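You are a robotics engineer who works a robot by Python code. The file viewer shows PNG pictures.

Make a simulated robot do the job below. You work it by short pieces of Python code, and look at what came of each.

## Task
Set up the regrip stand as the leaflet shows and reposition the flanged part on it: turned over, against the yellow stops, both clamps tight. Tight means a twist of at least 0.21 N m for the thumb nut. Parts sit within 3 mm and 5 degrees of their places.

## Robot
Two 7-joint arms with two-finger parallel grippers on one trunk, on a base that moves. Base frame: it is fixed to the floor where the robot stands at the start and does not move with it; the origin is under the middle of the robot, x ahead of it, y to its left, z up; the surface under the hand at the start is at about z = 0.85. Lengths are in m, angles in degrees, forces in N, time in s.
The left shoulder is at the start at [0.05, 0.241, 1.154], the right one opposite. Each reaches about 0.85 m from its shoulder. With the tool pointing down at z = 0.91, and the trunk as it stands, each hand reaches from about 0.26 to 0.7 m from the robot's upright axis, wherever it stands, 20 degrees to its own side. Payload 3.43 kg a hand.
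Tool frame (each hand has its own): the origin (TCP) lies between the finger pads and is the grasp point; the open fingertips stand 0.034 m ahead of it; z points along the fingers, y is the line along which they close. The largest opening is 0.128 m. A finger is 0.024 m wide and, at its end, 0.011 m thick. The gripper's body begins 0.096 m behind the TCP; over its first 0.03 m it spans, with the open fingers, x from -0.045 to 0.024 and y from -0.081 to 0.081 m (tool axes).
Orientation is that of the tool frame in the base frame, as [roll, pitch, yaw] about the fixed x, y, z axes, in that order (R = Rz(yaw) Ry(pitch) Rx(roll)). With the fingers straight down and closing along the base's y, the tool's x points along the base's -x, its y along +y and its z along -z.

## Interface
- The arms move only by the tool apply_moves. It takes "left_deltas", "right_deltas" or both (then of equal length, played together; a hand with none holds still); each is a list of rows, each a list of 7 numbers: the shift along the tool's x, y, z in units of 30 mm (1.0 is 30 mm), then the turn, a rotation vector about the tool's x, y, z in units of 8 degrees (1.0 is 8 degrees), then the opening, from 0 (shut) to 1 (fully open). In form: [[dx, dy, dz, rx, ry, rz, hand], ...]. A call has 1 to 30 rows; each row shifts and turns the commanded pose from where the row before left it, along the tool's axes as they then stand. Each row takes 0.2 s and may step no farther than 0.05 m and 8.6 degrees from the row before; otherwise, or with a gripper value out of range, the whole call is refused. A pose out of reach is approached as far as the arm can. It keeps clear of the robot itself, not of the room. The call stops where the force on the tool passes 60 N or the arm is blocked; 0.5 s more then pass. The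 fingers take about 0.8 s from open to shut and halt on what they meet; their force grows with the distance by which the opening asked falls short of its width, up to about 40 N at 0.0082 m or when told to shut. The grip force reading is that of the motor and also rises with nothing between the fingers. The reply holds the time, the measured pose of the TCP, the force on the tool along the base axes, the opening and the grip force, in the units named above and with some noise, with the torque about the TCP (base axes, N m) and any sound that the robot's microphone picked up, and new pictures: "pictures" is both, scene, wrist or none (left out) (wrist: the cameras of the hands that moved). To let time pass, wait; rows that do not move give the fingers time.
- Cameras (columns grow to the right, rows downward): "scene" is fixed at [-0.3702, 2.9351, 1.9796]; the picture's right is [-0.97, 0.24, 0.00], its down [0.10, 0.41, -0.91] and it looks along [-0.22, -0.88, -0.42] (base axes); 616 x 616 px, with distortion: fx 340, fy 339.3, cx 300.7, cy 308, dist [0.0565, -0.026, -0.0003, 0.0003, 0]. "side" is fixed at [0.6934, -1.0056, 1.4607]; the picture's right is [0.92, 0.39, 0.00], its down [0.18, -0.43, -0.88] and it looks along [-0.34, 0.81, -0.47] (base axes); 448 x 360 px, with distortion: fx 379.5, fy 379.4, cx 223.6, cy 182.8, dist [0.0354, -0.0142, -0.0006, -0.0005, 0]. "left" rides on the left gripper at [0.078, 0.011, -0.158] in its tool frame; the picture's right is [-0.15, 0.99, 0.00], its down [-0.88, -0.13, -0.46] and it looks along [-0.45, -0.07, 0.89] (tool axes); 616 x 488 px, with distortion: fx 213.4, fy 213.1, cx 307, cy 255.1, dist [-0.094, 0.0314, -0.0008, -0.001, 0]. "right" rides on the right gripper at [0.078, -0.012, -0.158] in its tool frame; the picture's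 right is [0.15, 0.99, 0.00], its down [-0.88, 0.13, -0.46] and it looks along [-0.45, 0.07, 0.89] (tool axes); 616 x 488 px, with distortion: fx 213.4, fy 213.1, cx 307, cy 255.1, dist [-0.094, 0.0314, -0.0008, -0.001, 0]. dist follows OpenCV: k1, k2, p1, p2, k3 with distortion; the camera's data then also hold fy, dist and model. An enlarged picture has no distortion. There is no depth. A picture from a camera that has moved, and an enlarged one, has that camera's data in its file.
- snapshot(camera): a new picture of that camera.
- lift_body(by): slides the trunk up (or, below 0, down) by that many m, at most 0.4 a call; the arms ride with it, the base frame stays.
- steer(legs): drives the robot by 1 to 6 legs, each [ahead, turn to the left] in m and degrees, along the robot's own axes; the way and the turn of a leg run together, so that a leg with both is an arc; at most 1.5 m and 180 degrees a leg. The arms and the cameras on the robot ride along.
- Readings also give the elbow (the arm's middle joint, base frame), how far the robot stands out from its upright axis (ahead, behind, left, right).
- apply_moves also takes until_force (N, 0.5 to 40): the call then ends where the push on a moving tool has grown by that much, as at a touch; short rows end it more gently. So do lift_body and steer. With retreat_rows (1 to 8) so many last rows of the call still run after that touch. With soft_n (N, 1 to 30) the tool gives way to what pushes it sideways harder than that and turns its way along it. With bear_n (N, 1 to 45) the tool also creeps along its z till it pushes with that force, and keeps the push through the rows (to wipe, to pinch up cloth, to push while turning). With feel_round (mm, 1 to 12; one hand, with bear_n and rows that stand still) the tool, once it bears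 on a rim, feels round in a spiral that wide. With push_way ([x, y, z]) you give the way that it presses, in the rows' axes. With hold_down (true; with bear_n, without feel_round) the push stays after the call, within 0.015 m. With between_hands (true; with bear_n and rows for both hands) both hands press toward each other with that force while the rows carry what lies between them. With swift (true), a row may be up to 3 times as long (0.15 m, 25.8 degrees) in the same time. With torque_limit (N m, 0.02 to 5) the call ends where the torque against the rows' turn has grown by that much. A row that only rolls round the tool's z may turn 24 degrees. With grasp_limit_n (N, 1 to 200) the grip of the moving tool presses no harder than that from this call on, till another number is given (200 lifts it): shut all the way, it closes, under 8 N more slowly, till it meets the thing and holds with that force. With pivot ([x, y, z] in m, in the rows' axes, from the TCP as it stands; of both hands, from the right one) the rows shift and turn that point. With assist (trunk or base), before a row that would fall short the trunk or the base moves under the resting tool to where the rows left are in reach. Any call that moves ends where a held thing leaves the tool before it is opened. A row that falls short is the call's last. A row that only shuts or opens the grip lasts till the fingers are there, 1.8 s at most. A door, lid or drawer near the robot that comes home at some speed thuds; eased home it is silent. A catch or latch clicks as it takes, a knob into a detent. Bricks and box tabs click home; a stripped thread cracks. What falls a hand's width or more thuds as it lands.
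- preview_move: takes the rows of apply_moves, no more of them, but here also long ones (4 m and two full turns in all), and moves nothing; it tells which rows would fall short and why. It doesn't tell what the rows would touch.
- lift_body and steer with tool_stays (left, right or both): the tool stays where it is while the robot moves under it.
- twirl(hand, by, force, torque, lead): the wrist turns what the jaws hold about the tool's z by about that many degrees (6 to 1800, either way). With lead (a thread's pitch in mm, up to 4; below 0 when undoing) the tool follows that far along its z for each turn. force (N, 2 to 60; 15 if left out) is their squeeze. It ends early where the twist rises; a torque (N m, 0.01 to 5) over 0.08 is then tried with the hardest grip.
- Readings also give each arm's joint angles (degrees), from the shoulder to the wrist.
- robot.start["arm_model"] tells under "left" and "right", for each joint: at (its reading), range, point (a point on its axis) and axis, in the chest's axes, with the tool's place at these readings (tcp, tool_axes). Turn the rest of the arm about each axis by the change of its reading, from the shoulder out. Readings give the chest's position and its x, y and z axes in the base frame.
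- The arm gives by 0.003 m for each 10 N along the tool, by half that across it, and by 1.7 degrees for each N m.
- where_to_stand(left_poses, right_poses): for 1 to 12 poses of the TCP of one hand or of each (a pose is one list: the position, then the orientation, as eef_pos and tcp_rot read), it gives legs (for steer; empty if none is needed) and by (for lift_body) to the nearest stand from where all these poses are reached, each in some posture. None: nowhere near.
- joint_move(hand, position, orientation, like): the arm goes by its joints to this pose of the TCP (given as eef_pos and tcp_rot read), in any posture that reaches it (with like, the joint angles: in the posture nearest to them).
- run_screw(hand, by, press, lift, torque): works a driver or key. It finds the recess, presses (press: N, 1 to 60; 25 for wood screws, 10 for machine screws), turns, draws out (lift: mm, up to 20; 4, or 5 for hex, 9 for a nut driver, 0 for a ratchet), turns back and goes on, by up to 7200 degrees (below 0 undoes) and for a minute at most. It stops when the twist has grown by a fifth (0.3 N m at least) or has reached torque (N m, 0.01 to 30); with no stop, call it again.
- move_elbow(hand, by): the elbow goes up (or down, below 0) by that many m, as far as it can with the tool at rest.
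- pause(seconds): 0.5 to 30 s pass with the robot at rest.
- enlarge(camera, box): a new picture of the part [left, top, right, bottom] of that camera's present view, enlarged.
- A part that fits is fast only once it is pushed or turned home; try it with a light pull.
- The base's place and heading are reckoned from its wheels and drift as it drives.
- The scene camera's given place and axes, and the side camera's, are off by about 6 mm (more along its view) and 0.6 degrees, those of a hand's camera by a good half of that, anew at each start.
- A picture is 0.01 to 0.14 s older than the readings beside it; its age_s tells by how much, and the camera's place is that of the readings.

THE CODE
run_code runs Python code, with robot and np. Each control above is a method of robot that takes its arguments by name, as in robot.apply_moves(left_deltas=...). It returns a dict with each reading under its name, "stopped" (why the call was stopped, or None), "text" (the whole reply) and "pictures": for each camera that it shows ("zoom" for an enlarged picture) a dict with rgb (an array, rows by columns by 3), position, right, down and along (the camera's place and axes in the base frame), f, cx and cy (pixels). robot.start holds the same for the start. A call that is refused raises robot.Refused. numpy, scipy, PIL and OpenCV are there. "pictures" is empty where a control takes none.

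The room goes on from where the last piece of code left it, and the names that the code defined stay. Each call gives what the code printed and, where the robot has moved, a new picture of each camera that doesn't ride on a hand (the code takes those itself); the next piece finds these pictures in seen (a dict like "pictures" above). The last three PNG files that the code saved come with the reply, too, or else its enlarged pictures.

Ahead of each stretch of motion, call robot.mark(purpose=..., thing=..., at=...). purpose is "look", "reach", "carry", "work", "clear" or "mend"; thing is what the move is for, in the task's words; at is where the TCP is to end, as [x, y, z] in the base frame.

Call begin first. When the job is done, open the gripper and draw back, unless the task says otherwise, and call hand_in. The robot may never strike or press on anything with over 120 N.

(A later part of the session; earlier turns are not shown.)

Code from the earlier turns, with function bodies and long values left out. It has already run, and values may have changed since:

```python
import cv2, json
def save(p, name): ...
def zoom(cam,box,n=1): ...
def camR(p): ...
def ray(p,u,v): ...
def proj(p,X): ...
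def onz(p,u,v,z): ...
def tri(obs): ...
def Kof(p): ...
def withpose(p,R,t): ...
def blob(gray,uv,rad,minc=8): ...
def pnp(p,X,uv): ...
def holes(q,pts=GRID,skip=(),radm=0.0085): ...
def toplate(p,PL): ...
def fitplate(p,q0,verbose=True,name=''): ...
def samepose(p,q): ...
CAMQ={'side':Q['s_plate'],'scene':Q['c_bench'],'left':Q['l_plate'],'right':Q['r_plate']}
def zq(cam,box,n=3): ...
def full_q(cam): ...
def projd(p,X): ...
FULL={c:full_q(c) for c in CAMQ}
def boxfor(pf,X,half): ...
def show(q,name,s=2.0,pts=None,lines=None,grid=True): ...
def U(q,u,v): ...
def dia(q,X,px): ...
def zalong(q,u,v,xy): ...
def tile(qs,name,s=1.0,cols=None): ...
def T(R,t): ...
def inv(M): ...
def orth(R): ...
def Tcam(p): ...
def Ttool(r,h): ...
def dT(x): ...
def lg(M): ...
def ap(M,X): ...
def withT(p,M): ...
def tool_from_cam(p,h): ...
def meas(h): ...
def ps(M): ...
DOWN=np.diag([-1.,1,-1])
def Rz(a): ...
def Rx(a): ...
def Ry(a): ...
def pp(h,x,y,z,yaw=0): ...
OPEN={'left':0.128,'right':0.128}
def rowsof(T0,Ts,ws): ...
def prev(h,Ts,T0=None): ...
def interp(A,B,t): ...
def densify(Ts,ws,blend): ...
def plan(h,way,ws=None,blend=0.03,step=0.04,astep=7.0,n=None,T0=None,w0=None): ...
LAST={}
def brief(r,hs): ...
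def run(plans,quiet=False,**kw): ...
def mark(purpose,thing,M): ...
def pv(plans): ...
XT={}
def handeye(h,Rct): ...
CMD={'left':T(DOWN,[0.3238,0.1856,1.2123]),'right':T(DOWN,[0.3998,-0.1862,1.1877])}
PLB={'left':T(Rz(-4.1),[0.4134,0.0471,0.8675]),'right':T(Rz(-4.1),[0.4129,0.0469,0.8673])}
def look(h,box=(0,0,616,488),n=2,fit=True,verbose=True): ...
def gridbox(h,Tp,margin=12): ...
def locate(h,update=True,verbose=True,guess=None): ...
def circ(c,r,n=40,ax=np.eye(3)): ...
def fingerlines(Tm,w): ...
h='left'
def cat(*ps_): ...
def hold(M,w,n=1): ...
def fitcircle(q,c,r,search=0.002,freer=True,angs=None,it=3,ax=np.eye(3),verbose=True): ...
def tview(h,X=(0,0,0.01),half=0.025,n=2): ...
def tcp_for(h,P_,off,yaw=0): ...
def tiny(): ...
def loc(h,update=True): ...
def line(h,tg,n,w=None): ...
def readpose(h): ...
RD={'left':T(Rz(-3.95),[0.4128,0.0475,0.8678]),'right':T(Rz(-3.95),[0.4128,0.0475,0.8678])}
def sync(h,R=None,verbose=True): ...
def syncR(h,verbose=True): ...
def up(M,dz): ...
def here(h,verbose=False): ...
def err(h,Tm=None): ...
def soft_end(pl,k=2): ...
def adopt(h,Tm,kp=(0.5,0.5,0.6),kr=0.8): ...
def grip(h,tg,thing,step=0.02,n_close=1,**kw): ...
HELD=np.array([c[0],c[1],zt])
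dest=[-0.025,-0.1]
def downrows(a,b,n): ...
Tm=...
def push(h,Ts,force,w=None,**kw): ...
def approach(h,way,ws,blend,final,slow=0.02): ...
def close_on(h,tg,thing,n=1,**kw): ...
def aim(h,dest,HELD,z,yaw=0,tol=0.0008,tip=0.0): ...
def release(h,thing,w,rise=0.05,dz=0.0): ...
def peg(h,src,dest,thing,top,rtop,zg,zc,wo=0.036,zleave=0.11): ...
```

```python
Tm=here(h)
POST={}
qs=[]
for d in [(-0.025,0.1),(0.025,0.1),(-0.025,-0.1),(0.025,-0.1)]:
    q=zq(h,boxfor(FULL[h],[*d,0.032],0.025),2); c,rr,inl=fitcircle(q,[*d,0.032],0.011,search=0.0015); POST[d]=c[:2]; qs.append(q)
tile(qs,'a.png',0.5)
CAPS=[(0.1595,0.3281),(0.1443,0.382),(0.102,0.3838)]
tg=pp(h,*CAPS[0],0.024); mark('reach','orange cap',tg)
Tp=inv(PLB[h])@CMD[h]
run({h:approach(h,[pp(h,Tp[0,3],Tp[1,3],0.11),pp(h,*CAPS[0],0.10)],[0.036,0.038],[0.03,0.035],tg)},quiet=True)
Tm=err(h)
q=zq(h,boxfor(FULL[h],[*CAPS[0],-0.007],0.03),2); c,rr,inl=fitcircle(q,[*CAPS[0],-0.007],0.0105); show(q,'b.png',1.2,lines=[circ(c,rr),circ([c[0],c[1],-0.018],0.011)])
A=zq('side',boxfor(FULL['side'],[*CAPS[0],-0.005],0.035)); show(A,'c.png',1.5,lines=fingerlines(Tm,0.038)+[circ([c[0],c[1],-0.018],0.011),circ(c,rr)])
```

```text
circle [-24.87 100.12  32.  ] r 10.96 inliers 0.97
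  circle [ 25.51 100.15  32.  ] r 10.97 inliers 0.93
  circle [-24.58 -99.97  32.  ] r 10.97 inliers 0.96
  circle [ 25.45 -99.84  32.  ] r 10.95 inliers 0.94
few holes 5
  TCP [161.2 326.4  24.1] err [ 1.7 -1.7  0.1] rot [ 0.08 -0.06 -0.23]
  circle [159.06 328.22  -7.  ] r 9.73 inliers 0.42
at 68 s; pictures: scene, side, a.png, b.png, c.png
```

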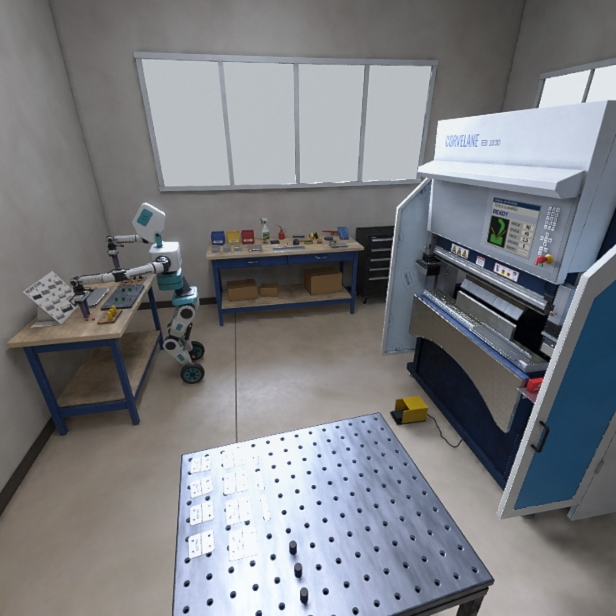

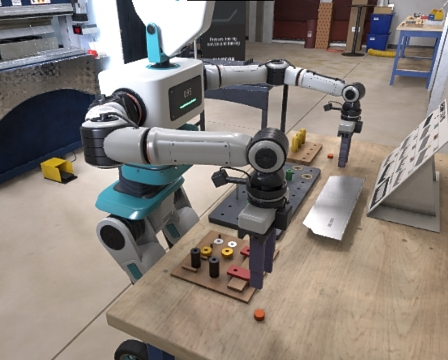

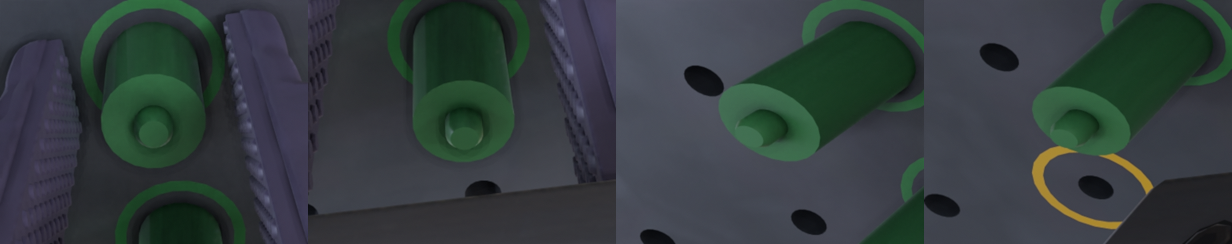

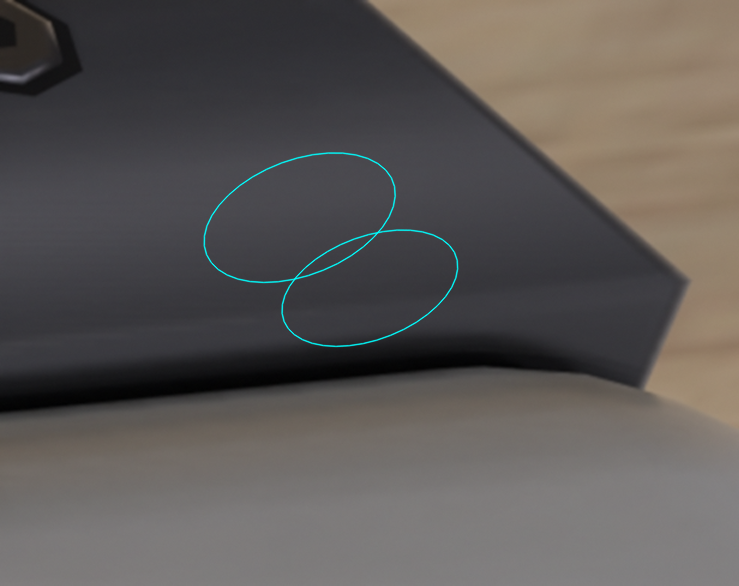

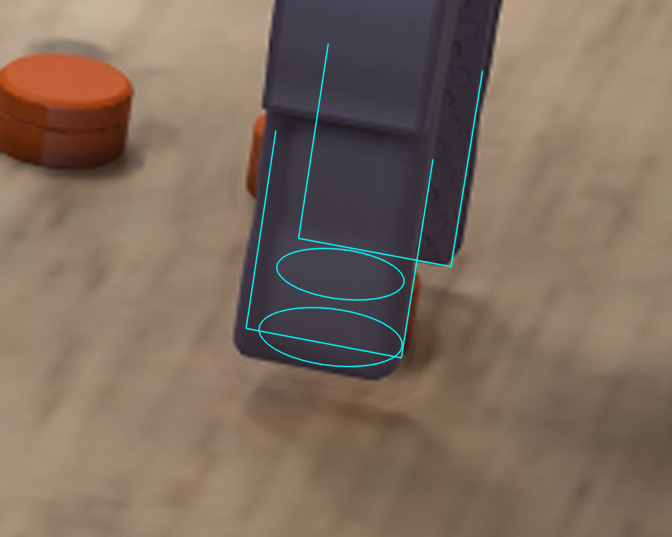

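```python
def here(h,verbose=False):
    g=inv(RD[h])@readpose(h)
    try: Tm=locate(h,update=False,guess=g,verbose=verbose)
    except Exception as e: Tm=None
    if Tm is not None and (len(CAMQ[h]['rgb'])<1 or np.linalg.norm(Tm[:3,3]-g[:3,3])>0.004): print('  (fit dropped)'); Tm=None
    if Tm is None:
        Tm=g; CAMQ[h]=withT(CAMQ[h],g@XT[h]); FULL[h]=withT(FULL[h],g@XT[h])
    LAST[h]=Tm; return Tm
zt=Tm[2,3]+0.007
q=tview(h,(0,0,zt)); c,rr,inl=fitcircle(q,[0.0015,0.0015,zt],0.0105,search=0.003)
show(q,'a.png',1.5,lines=[circ(c,rr),circ(c+[0,0,0.001],0.011),circ(c+[0,0,0.011],0.011)]+fingerlines(np.eye(4),0.038))
print(ap(Tm,c))
```

```text
circle [ 0.42  2.07 31.12] r 10.92 inliers 0.85
[[ 0.1608  0.3285 -0.007 ]]
at 68 s; pictures: a.png
```

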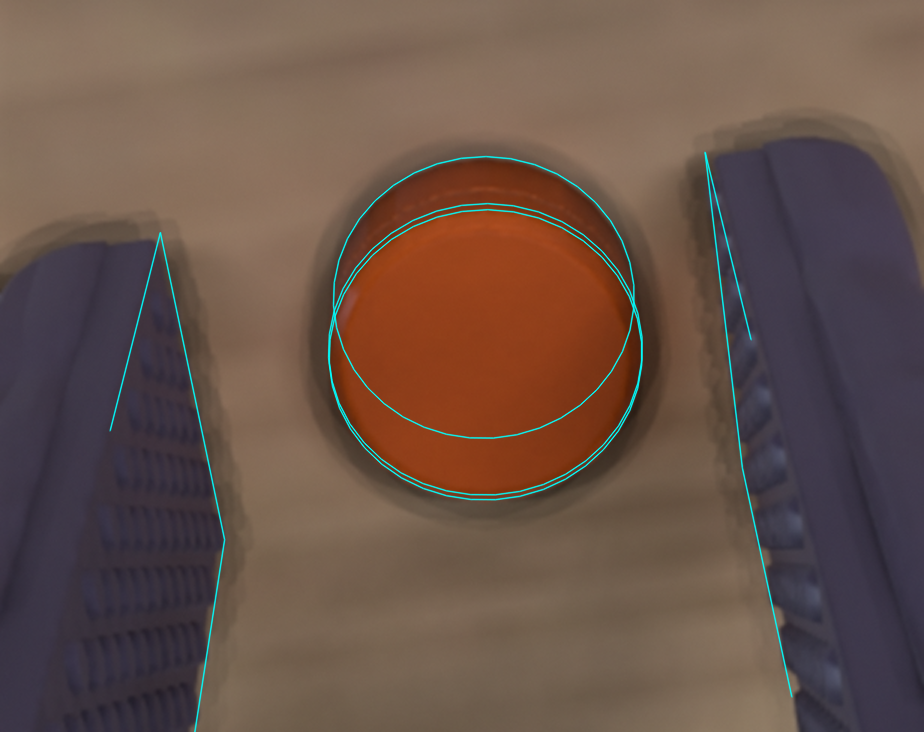

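```python
def shiftP(h,d): M=CMD[h].copy(); M[:3,3]+=PLB[h][:3,:3]@np.array(d); return M
tg=shiftP(h,[-0.0003,0.0015,-0.006])
r=run({h:([tg,tg],[0.034,0.0])},quiet=True); print(r['left_grip_width'],r['left_force'],r['left_finger_force'])
Tm=err(h); zt=Tm[2,3]+0.007
def capfit(h,zt,name='t.png'):
    q=tview(h,(0,0,zt))
    c1,_,i1=fitcircle(q,[0,0,zt+0.0008],0.011,search=0.003,freer=False,angs=np.arange(115,246,4),verbose=False)
    c2,_,i2=fitcircle(q,[c1[0],c1[1],zt+0.011],0.011,search=0.0012,freer=False,angs=np.arange(-60,61,4),verbose=False)
    print('  cap top',np.round(c1*1000,2),'%.2f'%i1,'bottom',np.round(c2*1000,2),'%.2f'%i2)
    show(q,name,0.7,lines=[circ(c1,0.011),circ(c2,0.011)])
    return np.array([(c1[0]+c2[0])/2,(c1[1]+c2[1])/2,zt+0.011]),min(i1,i2)
HELD,inl=capfit(h,zt,'a.png')
assert r['left_grip_width']>0.018 and inl>0.5
dest=POST[(-0.025,-0.1)]
mark('carry','orange cap',tcp_for(h,[*dest,0.032],HELD))
Tp=inv(PLB[h])@CMD[h]
run({h:approach(h,[pp(h,Tp[0,3],Tp[1,3],0.105),pp(h,0.03,-0.02,0.115),pp(h,dest[0],dest[1],0.11)],[0,0,0],[0.04,0.06,0.03],tcp_for(h,[*dest,0.045],HELD))},quiet=True)
Tm=err(h); pb=ap(Tm,HELD)[0]; print(pb)
Ls=[circ(pb,0.011),circ(pb+[0,0,0.0105],0.011),circ([*dest,0.032],0.011)]
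B=zq('scene',boxfor(FULL['scene'],[*dest,0.045],0.03)); show(B,'b.png',1.0,lines=Ls)
A=zq('side',boxfor(FULL['side'],[*dest,0.045],0.03)); show(A,'c.png',1.2,lines=Ls)
```

```text
0.0204 [-0.6, 0.1, 0.1] 40.2
few holes 5
  TCP [160.3 327.4  17.5] err [ 1.1 -2.2 -0.5] rot [ 0.12 -0.08 -0.2 ]
  cap top [-0.11  0.07 25.28] 0.82 bottom [ 0.    0.04 35.48] 0.97
  TCP [ -23. -100.   81.] err [1.7 0.  0.5] rot [ 0.18 -0.2   0.02]
[-0.0228 -0.0998  0.0455]
at 73 s; pictures: scene, side, a.png, b.png, c.png
```

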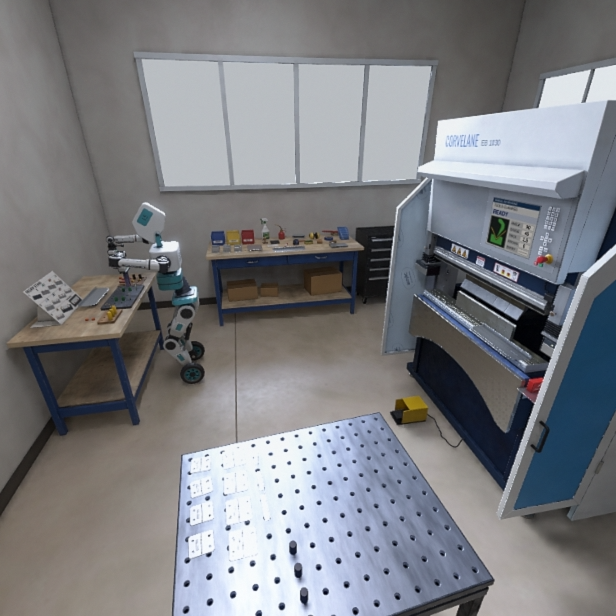

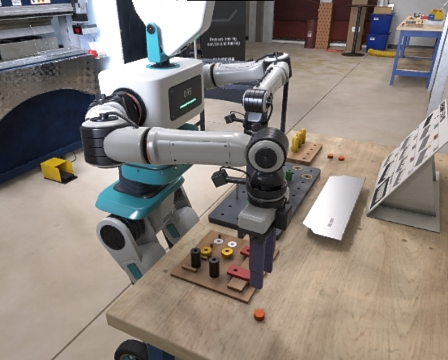

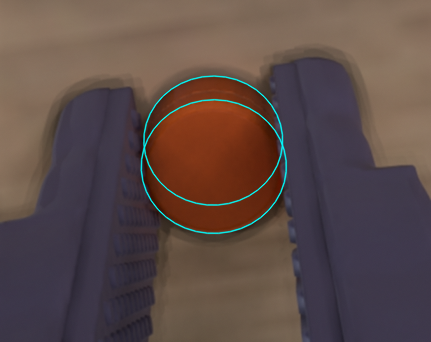

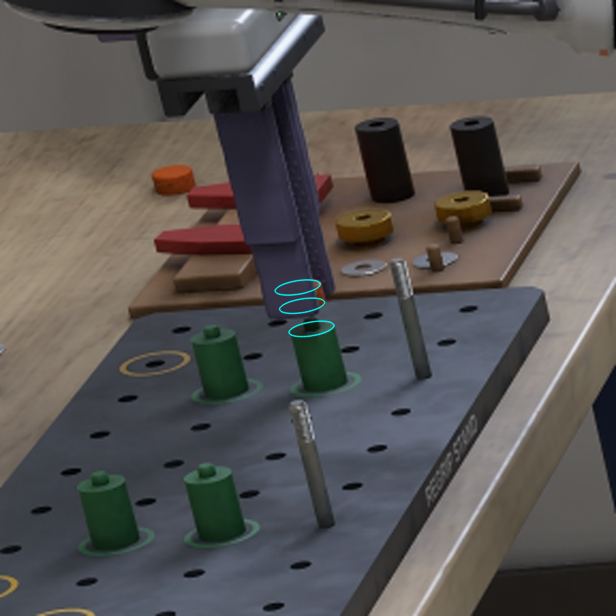

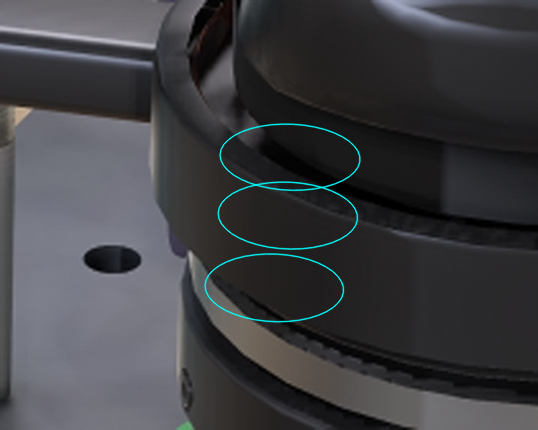

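```python
ok=aim(h,dest,HELD,0.0415,tol=0.0006); print(ok)
mark('work','orange cap',tcp_for(h,[*dest,0.032],HELD))
r,Tm=push(h,downrows(tcp_for(h,[*dest,0.040],HELD),tcp_for(h,[*dest,0.020],HELD),5),15)
print(np.round(ap(Tm,HELD)*1000,1)); print(r['text'][-250:])
H2,_=capfit(h,HELD[2]-0.011,'a.png')
```

```text
aim err mm [1.8 0.1] tip z 45.5
  aim err mm [-0.4  0.3] tip z 41.7
True
  push: stopped in row 6 (left hand): the force on the tool changed  F [-0.1, 0.7, 0.8] TCP [-24.9 -99.8  67.9] {'heard': 'snap'}
[[-24.7 -99.9  32.4]]
xes: [[1.0, -0.0001, 0.0002], [0.0001, 1.0, -0.0001], [-0.0002, 0.0001, 1.0]]
heard: snap
stopped in row 6 (left hand): the force on the tool changed by as much as was asked; the commanded pose now lies on the row's line, as far along as the tool got
  cap top [-0.14 -0.03 25.28] 0.94 bottom [-0.    0.07 35.48] 0.94
at 75 s; pictures: scene, side, a.png
```

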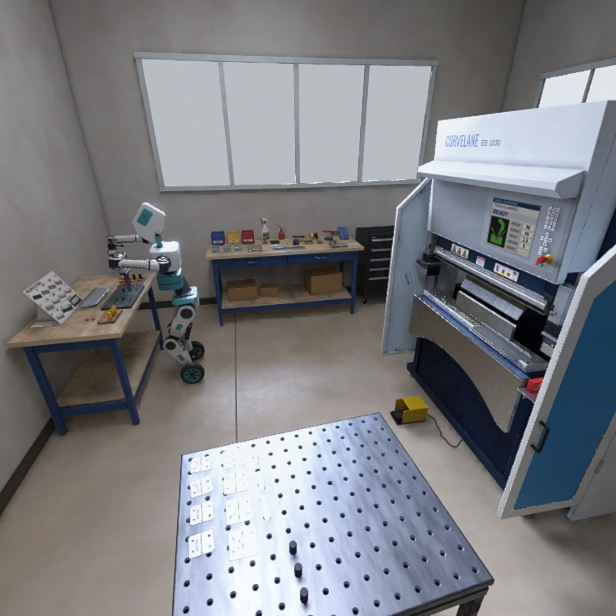

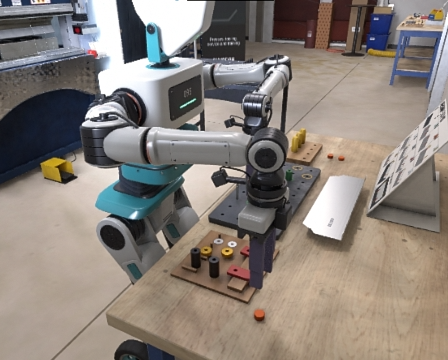

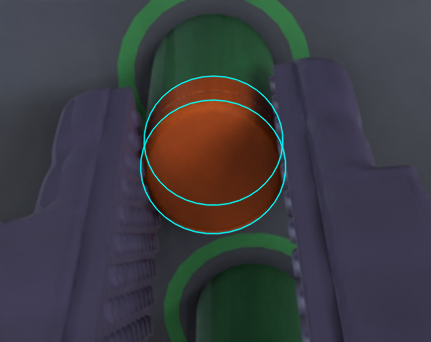

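```python
def cap(h,src,dest,via=None,zleave=0.115):
    tg=pp(h,*src,0.024); mark('reach','orange cap',tg)
    Tp=inv(PLB[h])@CMD[h]
    if zleave: way=[pp(h,Tp[0,3],Tp[1,3],zleave),pp(h,*src,0.105)]; pl=approach(h,way,[0.036,0.038],[0.025,0.035],tg)
    else: pl=approach(h,[interp(CMD[h],tg,0.5)],[0.038],[0.0],tg)
    run({h:pl},quiet=True)
    Tm=err(h); zt=Tm[2,3]+0.007
    q=tview(h,(0,0,zt)); c,rr,inl=fitcircle(q,[0,0,zt],0.0108,search=0.004); show(q,'t.png',0.6,lines=[circ(c,rr)])
    assert inl>0.5 and abs(rr-0.0109)<0.0006
    d=Tm[:3,:3]@np.array([c[0],c[1],0]); tg=shiftP(h,[0.7*d[0],0.7*d[1],0.018-Tm[2,3]])
    r=run({h:([tg,tg],[0.034,0.0])},quiet=True); print('  grip',r[h+'_grip_width'],r[h+'_force'])
    Tm=here(h); HELD,inl=capfit(h,Tm[2,3]+0.007); LAST['HELD']=HELD
    assert r[h+'_grip_width']>0.018 and inl>0.5 and abs(r[h+'_force'][2])<4
    mark('carry','orange cap',tcp_for(h,[*dest,0.032],HELD))
    Tp=inv(PLB[h])@CMD[h]
    run({h:approach(h,[pp(h,Tp[0,3],Tp[1,3],0.11),pp(h,dest[0],dest[1],0.112)],[0,0],[0.04,0.025],tcp_for(h,[*dest,0.045],HELD))},quiet=True)
    assert aim(h,dest,HELD,0.0415,tol=0.0007)
    mark('work','orange cap',tcp_for(h,[*dest,0.032],HELD))
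    r,Tm=push(h,downrows(tcp_for(h,[*dest,0.040],HELD),tcp_for(h,[*dest,0.020],HELD),5),15)
    b=ap(Tm,HELD)[0]; print('  base',np.round(b*1000,1))
    assert b[2]<0.0335 and 'snap' in str(r.get('heard'))
    release(h,'orange cap',0.036)
release(h,'orange cap',0.036)
cap(h,CAPS[1],POST[(-0.025,0.1)])
```

```text
open 0.0363 [-0.2, 0.7, -0.1]
few holes 3
  TCP [144.7 379.8  21.1] err [ 0.4 -2.2 -2.9] rot [-0.07  0.11 -0.27]
  circle [-0.02  4.07 28.13] r 12.33 inliers 0.47
Traceback (most recent call last):
  File "code41", line 25, in <module>
    cap(h,CAPS[1],POST[(-0.025,0.1)])
    ~~~^^^^^^^^^^^^^^^^^^^^^^^^^^^^^^
  File "code41", line 10, in cap
    assert inl>0.5 and abs(rr-0.0109)<0.0006
           ^^^^^^^^^^^^^^^^^^^^^^^^^^^^^^^^^
AssertionError
at 80 s; pictures: scene, side, t.png
```

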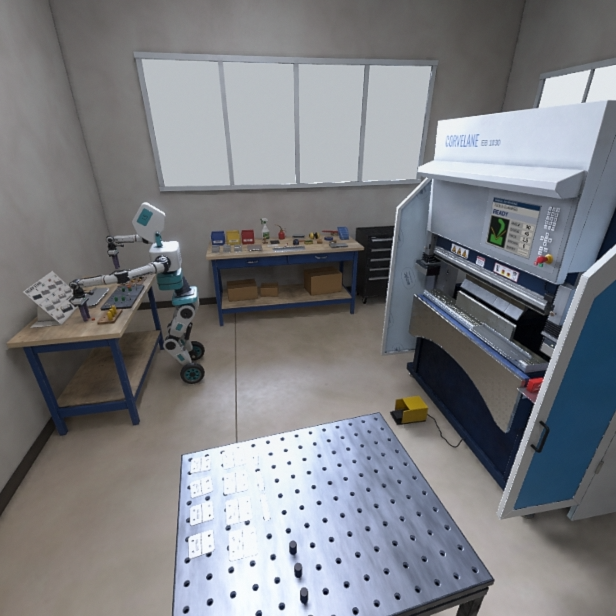

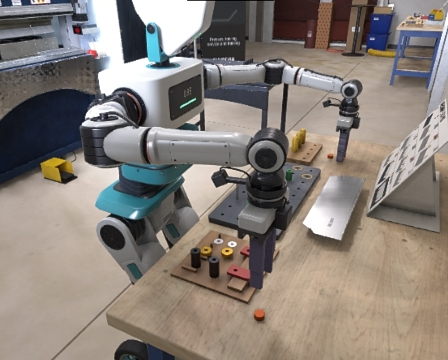

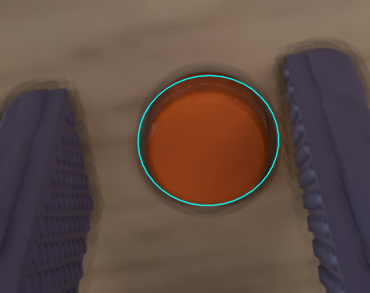

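```python
def chroma(q,kind='orange'):
    a=cv2.GaussianBlur(q['rgb'].astype(np.float32),(0,0),1.0); s=a.sum(2)+15
    v={'orange':(a[...,0]-a[...,1]-a[...,2])/s,'yellow':(a[...,0]+a[...,1]-2*a[...,2])/s}[kind]
    q=dict(q); q['rgb']=np.repeat((v*200+100)[...,None],3,2); return q
def cap_seen(h,zt):
    q=tview(h,(0,0,zt)); qc=chroma(q)
    m=(qc['rgb'][...,0]>115).astype(np.uint8); n,lab,st_,cen=cv2.connectedComponentsWithStats(m)
    u0=proj(q,[0,0,zt])[0]; k=min([i for i in range(1,n) if st_[i,4]>3000],key=lambda i:np.linalg.norm(cen[i]-u0))
    c=onz(q,*cen[k],zt+0.0055); c[2]=zt; return q,c
def cap_grip(h):
    Tm=err(h); zt=Tm[2,3]+0.007
    q,c=cap_seen(h,zt); print('  cap in tool',np.round(c*1000,1)); show(q,'t.png',0.6,lines=[circ(c,0.011)])
    assert np.linalg.norm(c[:2])<0.007
    zc=(inv(PLB[h])@CMD[h])[2,3]
    d=Tm[:3,:3]@np.array([c[0],c[1],0]); tg=shiftP(h,[0.6*d[0],0.6*d[1],0.018-0.5*(Tm[2,3]+zc)])
    r=run({h:([tg,tg],[0.034,0.0])},quiet=True); print('  grip',r[h+'_grip_width'],r[h+'_force'])
    Tm=here(h); print('  z',Tm[2,3]); HELD,inl=capfit(h,Tm[2,3]+0.007); LAST['HELD']=HELD
    assert r[h+'_grip_width']>0.018 and inl>0.5 and abs(r[h+'_force'][2])<4
    return HELD
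def cap_reach(h,src,zleave=0.115):
    tg=pp(h,*src,0.024); mark('reach','orange cap',tg); Tp=inv(PLB[h])@CMD[h]
    run({h:approach(h,[pp(h,Tp[0,3],Tp[1,3],zleave),pp(h,*src,0.105)],[0.036,0.038],[0.025,0.035],tg)},quiet=True)
def cap_carry(h,dest,HELD):
    mark('carry','orange cap',tcp_for(h,[*dest,0.032],HELD))
    Tp=inv(PLB[h])@CMD[h]
    run({h:approach(h,[pp(h,Tp[0,3],Tp[1,3],0.11),pp(h,dest[0],dest[1],0.112)],[0,0],[0.04,0.025],tcp_for(h,[*dest,0.045],HELD))},quiet=True)
def cap_fit(h,dest,HELD):
    assert aim(h,dest,HELD,0.0415,tol=0.0007)
    mark('work','orange cap',tcp_for(h,[*dest,0.032],HELD))
    r,Tm=push(h,downrows(tcp_for(h,[*dest,0.040],HELD),tcp_for(h,[*dest,0.020],HELD),5),15)
    b=ap(Tm,HELD)[0]; print('  base',np.round(b*1000,1))
    assert b[2]<0.0345 and 'snap' in str(r.get('heard'))
    release(h,'orange cap',0.036)
HELD=cap_grip(h); dest=POST[(-0.025,0.1)]; cap_carry(h,dest,HELD); cap_fit(h,dest,HELD)
```

```text
few holes 3
  TCP [144.7 379.8  21.1] err [ 0.4 -2.2 -2.9] rot [-0.07  0.11 -0.27]
  cap in tool [-2.   3.9 28.1]
  grip 0.0207 [-0.4, 0.0, 1.7]
few holes 3
  z 0.01674818621010099
  cap top [-1.67  0.07 24.55] 0.85 bottom [-1.57  0.1  34.75] 0.97
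  aim err mm [-2.1 -2. ] tip z 43.8
  aim err mm [-0.6 -0.4] tip z 40.8
  aim err mm [-0.4  0.9] tip z 40.9
Traceback (most recent call last):
  File "code42", line 35, in <module>
    HELD=cap_grip(h); dest=POST[(-0.025,0.1)]; cap_carry(h,dest,HELD); cap_fit(h,dest,HELD)
                                                                       ~~~~~~~^^^^^^^^^^^^^
  File "code42", line 29, in cap_fit
    assert aim(h,dest,HELD,0.0415,tol=0.0007)
           ~~~^^^^^^^^^^^^^^^^^^^^^^^^^^^^^^^
AssertionError
at 86 s; pictures: scene, side, t.png
```

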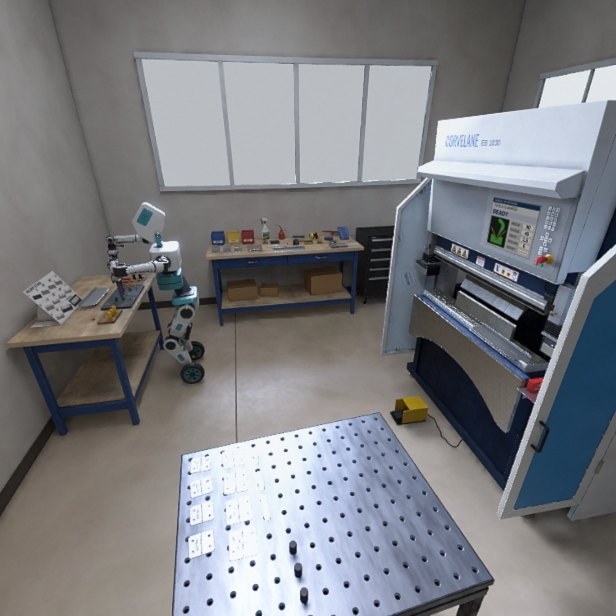

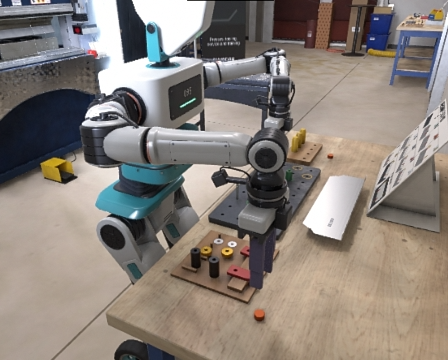

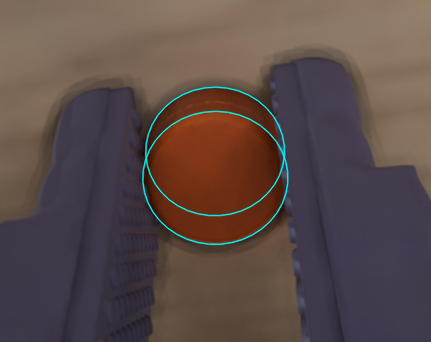

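```python
def cap_press(h,dest,HELD):
    mark('work','orange cap',tcp_for(h,[*dest,0.032],HELD))
    r,Tm=push(h,downrows(tcp_for(h,[*dest,0.040],HELD),tcp_for(h,[*dest,0.020],HELD),5),15)
    b=ap(Tm,HELD)[0]; print('  base',np.round(b*1000,1))
    assert b[2]<0.0345 and 'snap' in str(r.get('heard'))
    release(h,'orange cap',0.036)
cap_press(h,dest,HELD)
cap_reach(h,CAPS[2]); HELD=cap_grip(h); dest=POST[(0.025,0.1)]
cap_carry(h,dest,HELD)
Tm=err(h)
r=robot.pause(seconds=0.5); LAST['r']=r; Tm=err(h)
r=robot.pause(seconds=0.5); LAST['r']=r; Tm=err(h)
```

```text
push: stopped in row 6 (left hand): the force on the tool changed  F [0.3, -0.3, 1.2] TCP [-26.2 100.1  67.4] {'heard': 'snap'}
  base [-24.6 100.1  32.7]
  open 0.0363 [0.3, 0.5, 0.1]
few holes 5
  TCP [104.  383.5  24.2] err [ 2.  -0.3  0.2] rot [ 0.1  -0.1  -0.22]
  cap in tool [ 0.5  0.4 31.2]
  grip 0.0209 [-0.1, -0.1, 0.9]
few holes 5
  z 0.016941728736722284
  cap top [ 0.17  0.06 24.74] 0.85 bottom [ 0.21  0.05 34.94] 1.00
  TCP [ 27.5 100.4  81. ] err [1.8 0.3 1. ] rot [-0.01  0.17 -0.14]
  TCP [ 27.5 100.2  81.2] err [1.8 0.1 1.3] rot [ 0.01  0.12 -0.18]
  TCP [ 27.5 100.3  81.4] err [1.8 0.2 1.4] rot [ 0.01  0.11 -0.17]
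at 96 s; pictures: scene, side, t.png
```

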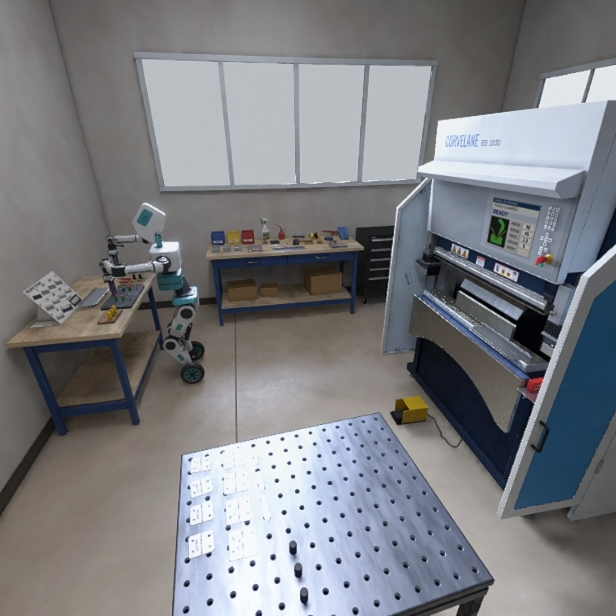

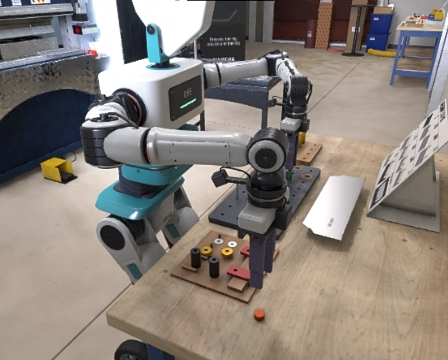

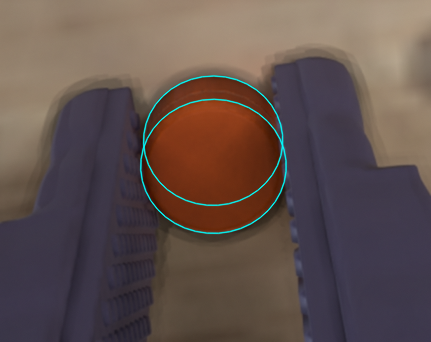

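```python
def aim(h,dest,HELD,z,yaw=0,tol=0.001,tip=0.0):
    for k in range(3):
        Tm=here(h); p=ap(Tm,HELD+[0,0,tip])[0]; e=p[:2]-np.array(dest); print('  aim err mm',np.round(e*1000,1),'tip z %.1f'%(p[2]*1000))
        adopt(h,Tm,kp=(0.65,0.65,0.5),kr=0.3)
        if np.linalg.norm(e)<tol*(1 if k==0 else 1.2): return True
        if k==2: return np.linalg.norm(e)<1.5*tol
        run({h:line(h,tcp_for(h,[*dest,z],HELD,yaw),2 if k==0 else 1)},quiet=True)
assert aim(h,dest,HELD,0.0415); cap_press(h,dest,HELD)
Y=[(-0.033,0.3454),(-0.033,0.3954),(-0.033,0.4454)]
# right hand: put its plate pose on the refined heading
Tr=inv(RD['right'])@meas('right'); print('right',ps(Tr),ps(inv(PLB['right'])@CMD['right']))
PLB['right']=T(Rz(-3.95),[0.4128,0.0472,0.8678])
tgl=pp('left',*Y[0],0.052); Tp=inv(PLB['left'])@CMD['left']
pl_l=approach('left',[pp('left',Tp[0,3],Tp[1,3],0.12),pp('left',*Y[0],0.135)],[0.036,0.036],[0.025,0.025],tgl)
tgr=pp('right',0.1595,-0.4904,0.026)
pl_r=approach('right',[interp(CMD['right'],tgr,0.5)],[0.038],[0.0],tgr)
mark('reach','orange cap',tgr)
r=run({'left':pl_l,'right':pl_r})
Tm=err('left'); h='right'; Tm=err(h); zt=Tm[2,3]+0.007
q,c=cap_seen(h,zt); print('  cap in tool',np.round(c*1000,1),ap(Tm,c)); show(q,'a.png',0.8,lines=[circ(c,0.011),circ(c+[0,0,0.011],0.011)]+fingerlines(np.eye(4),0.038))
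A=zq('side',boxfor(FULL['side'],[0.1595,-0.4904,0.0],0.035)); show(A,'b.png',1.5,lines=fingerlines(Tm,0.038)+[circ([0.1595,-0.4904,-0.018],0.011)])
```

```text
aim err mm [1.8 0.2] tip z 46.4
  aim err mm [-0.3 -0.8] tip z 40.7
  push: stopped in row 6 (left hand): the force on the tool changed  F [-0.3, 0.6, 0.9] TCP [25.4 99.9 68. ] {'heard': 'snap'}
  base [ 25.4 100.   33. ]
  open 0.0360 [-0.3, -0.2, 0.3]
right [ 0.1582 -0.4908  0.1204] [-179.95   -0.11  179.94] [ 0.1595 -0.4904  0.12  ] [180.   0. 180.]
t=102.5 stopped=None
  left pos [0.4044, 0.3952, 0.9183] rot [180.0, -0.1, 176.0] F [0.7, 0.3, -0.3] Tq [0.05, -0.01, -0.01] w 0.0360 gf 0.0
  right pos [0.538, -0.4508, 0.8935] rot [180.0, -0.3, 176.0] F [0.5, 0.1, -0.4] Tq [0.05, 0.03, -0.01] w 0.0380 gf 0.1
  left joints allow a turn about the tool's z of: [200.0, -140.0]
  right joints allow a turn about the tool's z of: [340.0, 0.0]
  TCP [-34.1 345.   51. ] err [-1.1 -0.4 -1. ] rot [0.1 0.1 0.1]
  TCP [ 160.  -488.7   26.1] err [0.5 1.7 0.1] rot [ 0.05  0.31 -0.02]
  cap in tool [-0.4 -2.1 33.1] [[ 0.1602 -0.4908 -0.007 ]]
at 103 s; pictures: scene, side, a.png, b.png
```

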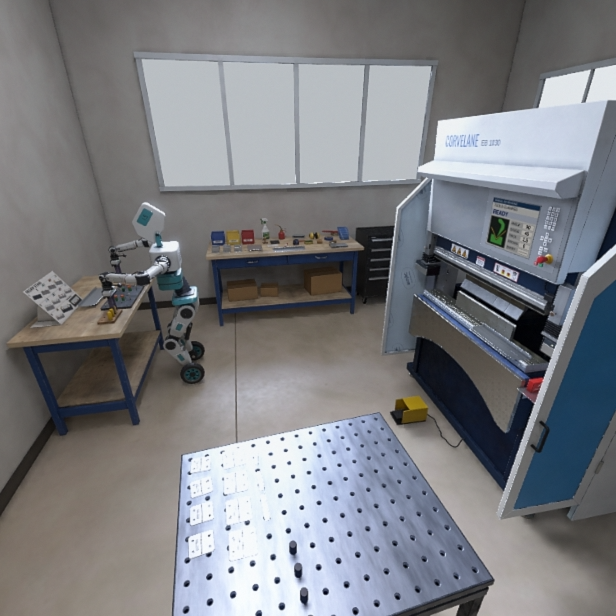

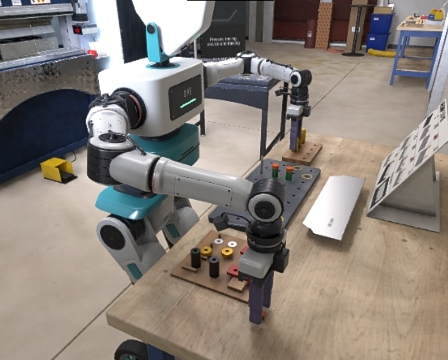

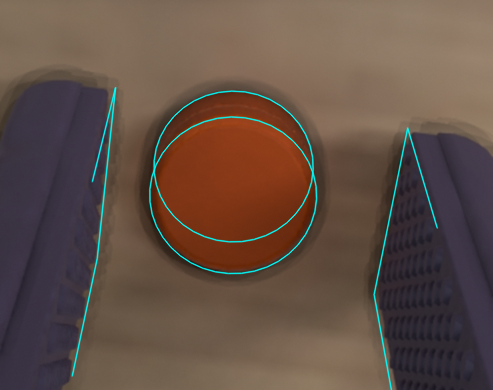

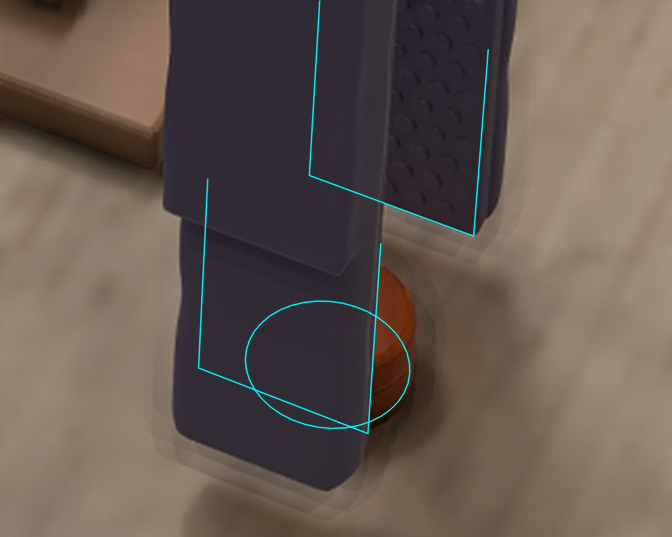

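```python
h='right'
HELD=cap_grip(h); dest=POST[(0.025,-0.1)]
cap_carry(h,dest,HELD)
assert aim(h,dest,HELD,0.0415); cap_press(h,dest,HELD)
print(LAST['r']['right_joint angles'])
```

```text
TCP [ 160.  -488.7   26.1] err [0.5 1.7 0.1] rot [ 0.05  0.31 -0.02]
  cap in tool [-0.4 -2.1 33.1]
  grip 0.0204 [-0.6, -0.4, 3.9]
  z 0.018904515666228416
  cap top [-0.48 -0.18 26.7 ] 0.85 bottom [-0.54 -0.2  36.9 ] 0.97
  aim err mm [-0.7  2.6] tip z 47.1
  aim err mm [-0.7  0.3] tip z 42.6
  push: stopped in row 6 (right hand): the force on the tool changed F [-0.2, -0.6, 1.2] TCP [ 24.2 -99.7  70. ] {'heard': 'snap'}
  base [ 24.8 -99.9  33.1]
  open 0.0355 [0.3, -0.5, -0.9]
[101.9, 21.8, -101.1, 99.9, -80.3, 81.7, -99.6]
at 111 s; pictures: scene, side, t.png
```

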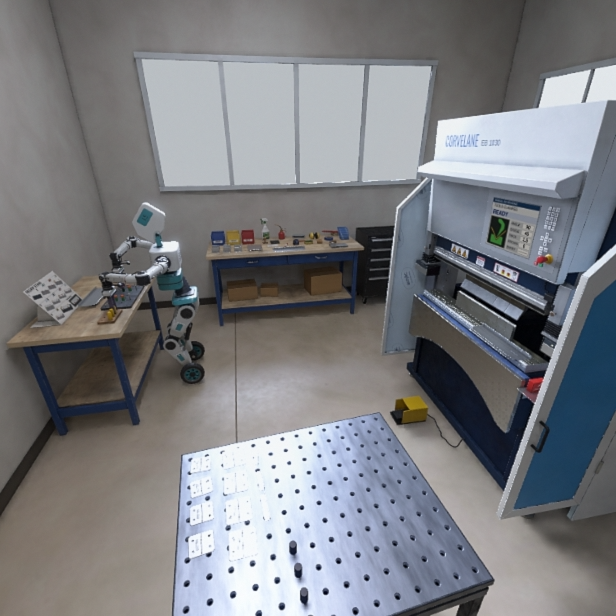

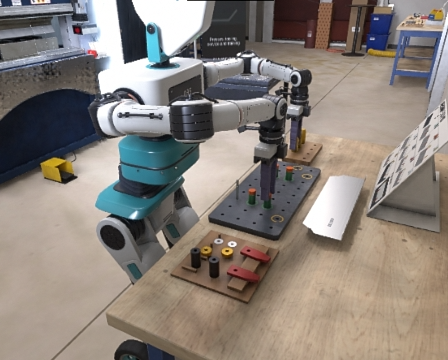

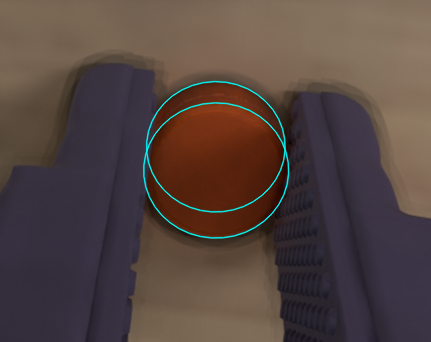

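```python
def PT(h,R,p): return PLB[h]@T(R,p)
RA0=Rz(90)@DOWN          # left hand down, closing across the part
RA1=Rx(-90)@RA0          # left hand pointing to the right
RB1=Rz(-90)@DOWN         # right hand down at the stand
RB0=Rx(90)@RB1           # right hand pointing to the left
print(RA1,RB0)
def prev2(L,Rr):
    rows={'left_deltas':rowsof(CMD['left'],L,[0.128]*len(L)),'right_deltas':rowsof(CMD['right'],Rr,[0.128]*len(Rr))}
    print(robot.preview_move(**rows)['text'])
for HX,HZ in [(0.10,0.30),(0.05,0.28)]:
  for a in [0.02,0.03]:
    wait=PT('right',RB0,[HX,-0.27,HZ-a])
    L=[up(CMD['left'],0.1),up(CMD['left'],0.1),PT('left',RA0,[0.205,a,0.14]),PT('left',RA0,[0.205,a,0.035]),PT('left',RA0,[0.205,a,0.12]),PT('left',Rx(-45)@RA0,[0.15,0.03,0.25]),PT('left',RA1,[HX,0.022,HZ-a]),PT('left',RA1,[HX,0.022,HZ-a]),PT('left',RA1,[HX,0.022,HZ-a]),PT('left',RA1,[HX,0.15,HZ-a]),PT('left',RA1,[HX,0.28,HZ-a]),PT('left',RA1,[HX,0.28,HZ-a]),PT('left',RA1,[HX,0.28,HZ-a]),PT('left',RA1,[HX,0.28,HZ-a])]
    wait=PT('right',RB0,[HX,-0.27,HZ+a])
    Rr=[up(CMD['right'],0.08),wait,wait,wait,wait,wait,wait,PT('right',RB0,[HX,-0.06,HZ+a]),PT('right',RB0,[HX,-0.012,HZ+a]),PT('right',RB0,[HX,-0.012,HZ+a]),PT('right',RB0,[HX,-0.012,HZ+a]),PT('right',Rx(45)@RB1,[0.05,-0.01,0.25]),PT('right',RB1,[0.005,a,0.12]),PT('right',RB1,[0.005,a,0.055])]
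    print(HX,HZ,a); prev2(L,Rr)
tiny()
```

```text
[[-0. -1.  0.]
 [-0.  0. -1.]
 [ 1. -0. -0.]] [[-0.  1.  0.]
 [ 0.  0.  1.]
 [ 1.  0. -0.]]
0.1 0.3 0.02
every row is in reach
0.1 0.3 0.03
every row is in reach
0.05 0.28 0.02
every row is in reach
0.05 0.28 0.03
every row is in reach
at 111 s; pictures: scene, side, t.png
```

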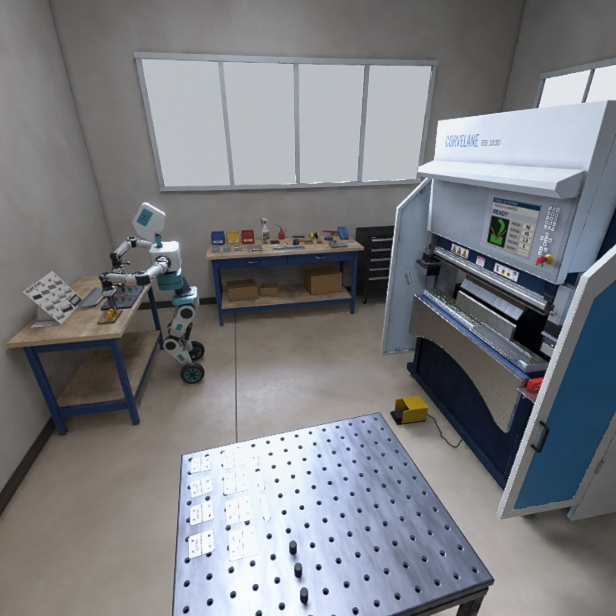

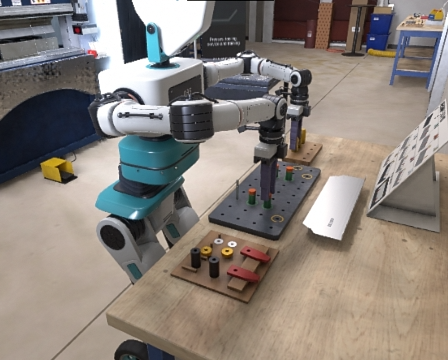

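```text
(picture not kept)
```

```python
HX,HZ,AO=0.10,0.30,0.022
wait=PT('right',RB0,[HX,-0.30,HZ+AO])
Tp=inv(PLB['right'])@CMD['right']
pl=plan('right',[pp('right',Tp[0,3],Tp[1,3],0.125),wait],ws=[0.04,0.128],blend=0.025,astep=8.0)
mark('clear','orange cap',wait); pv({'right':pl})
r=run({'right':pl}); print(r['right_joint angles'])
def stop_set(h,src,dest,zc=0.13):
    thing='yellow stop'; tg=pp(h,*src,0.052); mark('reach',thing,tg)
    r=close_on(h,tg,thing); Tm=here(h); zt=Tm[2,3]
    q=tview(h,(0,0,zt-0.06)); c,rr,inl=fitcircle(q,[0.0,0,zt-0.06],0.009,search=0.0015)
    HELD=np.array([c[0],c[1],zt]); LAST['HELD']=HELD; show(q,'t.png',0.6,lines=[circ(c,rr),circ(c+[0,0,0.06],0.013)])
    print('  stop in plate',np.round(ap(Tm,HELD)*1000,1))
    assert inl>0.45 and r[h+'_grip_width']>0.022 and abs(rr-0.009)<0.0006
    return HELD
def stop_carry(h,src,dest,HELD,zc=0.13):
    thing='yellow stop'
    mark('carry',thing,tcp_for(h,[*dest,0.0],HELD))
    run({h:approach(h,[pp(h,*src,zc),pp(h,dest[0],dest[1],zc)],[0,0],[0.04,0.03],tcp_for(h,[*dest,0.022],HELD))},quiet=True)
def stop_fit(h,dest,HELD):
    thing='yellow stop'
    assert aim(h,dest,HELD,0.0175,tip=0.014,tol=0.0009)
    mark('work',thing,tcp_for(h,[*dest,0.0],HELD))
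    r,Tm=push(h,downrows(tcp_for(h,[*dest,0.016],HELD),tcp_for(h,[*dest,-0.014],HELD),6),18)
    b=ap(Tm,HELD)[0]; print('  base',np.round(b*1000,1))
    assert b[2]<0.0012
    release(h,thing,0.038)
h='left'; dest=(0.075,-0.15)
HELD=stop_set(h,Y[0],dest); stop_carry(h,Y[0],dest,HELD)
Tm=err(h); pb=ap(Tm,HELD)[0]
Ls=[circ(pb,0.013),circ(pb-[0,0,0.014],0.0045),circ([*dest,0],0.005)]
A=zq('side',boxfor(FULL['side'],[*dest,0.015],0.03)); show(A,'c.png',1.3,lines=Ls)
```

```text
19 every row is in reach
t=114.7 stopped=None
  right pos [0.4912, -0.2594, 1.1874] rot [71.5, -89.9, -165.2] F [0.2, 0.9, -0.6] Tq [-0.01, -0.01, 0.0] w 0.1266 gf 0.0
  right joints allow a turn about the tool's z of: [270.0, -100.0]
[84.4, 69.2, -76.9, 78.9, -5.1, 77.2, -82.6]
  TCP [-34.  345.   51.5] err [-1.  -0.4 -0.5] rot [0.09 0.01 0.12]
  grip w 0.0254 gf 39.4 F [0.6, -0.5, -0.6] None
  circle [-0.17  0.1  -8.52] r 8.96 inliers 0.88
  stop in plate [[-32.8 345.1   0. ]]
  TCP [  74.5 -149.7   72.5] err [-0.3  0.4 -1. ] rot [ 0.13 -0.05  0.15]
at 120 s; pictures: scene, side, t.png, c.png
```

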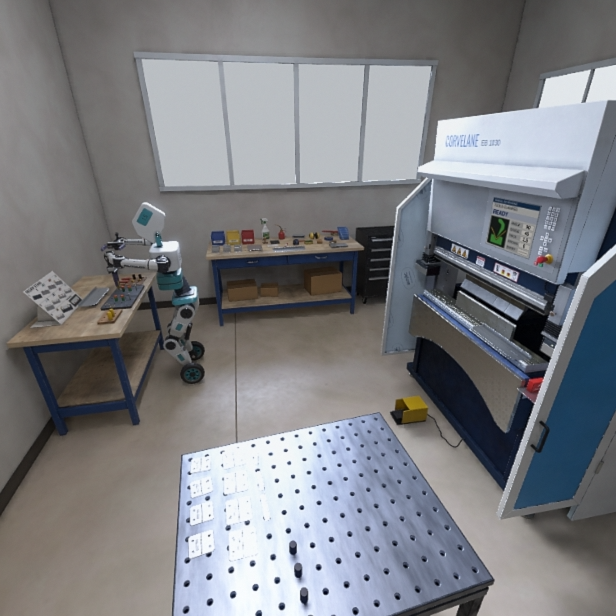

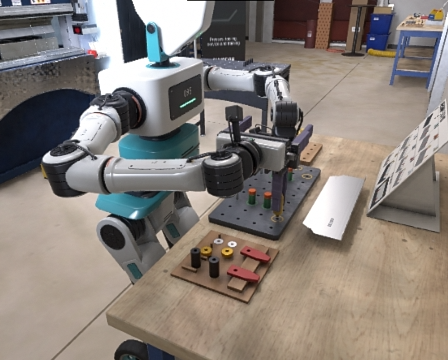

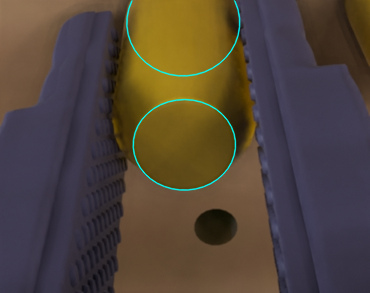

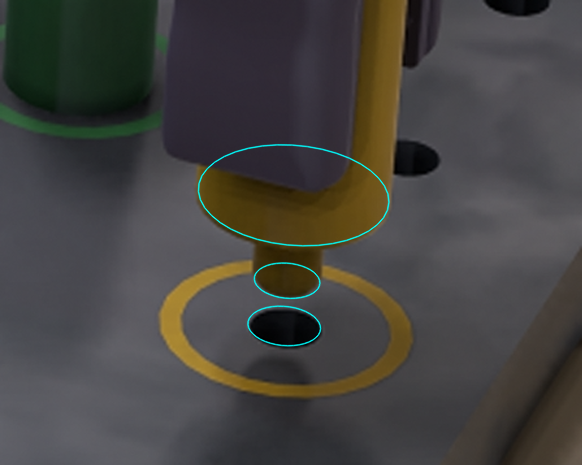

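```python
stop_fit(h,dest,HELD)
def stop_reach(h,src):
    tg=pp(h,*src,0.053); mark('reach','yellow stop',tg); Tp=inv(PLB[h])@CMD[h]
    run({h:approach(h,[pp(h,Tp[0,3],Tp[1,3],0.135),pp(h,*src,0.135)],[0.038,0.038],[0.03,0.03],tg)},quiet=True)
dest=(0.075,0.15); stop_reach(h,Y[1]); HELD=stop_set(h,Y[1],dest); stop_carry(h,Y[1],dest,HELD); stop_fit(h,dest,HELD)
```

```text
aim err mm [-0.2  0.6] tip z 7.0
  push: stopped in row 7 (left hand): the force on the tool changed  F [-0.6, 1.1, 3.3] TCP [  75.2 -150.    51.4] {}
  base [  75.4 -149.8   -0.1]
  open 0.0384 [0.5, 0.6, 0.1]
  TCP [-33.2 396.1  54.2] err [-0.2  0.7  1.2] rot [0.09 0.05 0.1 ]
  grip w 0.0252 gf 39.8 F [-0.6, -0.3, 0.2] None
  circle [ 0.56  0.1  -7.92] r 8.95 inliers 0.88
  stop in plate [[-32.9 395.8   0. ]]
  aim err mm [-0.5  0. ] tip z 8.1
  push: stopped in row 5 (left hand): the force on the tool changed  F [0.0, -0.4, 2.7] TCP [ 76.2 148.6  66. ] {}
  base [ 75.8 148.7  13.9]
Traceback (most recent call last):
  File "code48", line 6, in <module>
    dest=(0.075,0.15); stop_reach(h,Y[1]); HELD=stop_set(h,Y[1],dest); stop_carry(h,Y[1],dest,HELD); stop_fit(h,dest,HELD)
                                                                                                     ~~~~~~~~^^^^^^^^^^^^^
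  File "code47", line 26, in stop_fit
    assert b[2]<0.0012
           ^^^^^^^^^^^
AssertionError
at 133 s; pictures: scene, side, t.png
```

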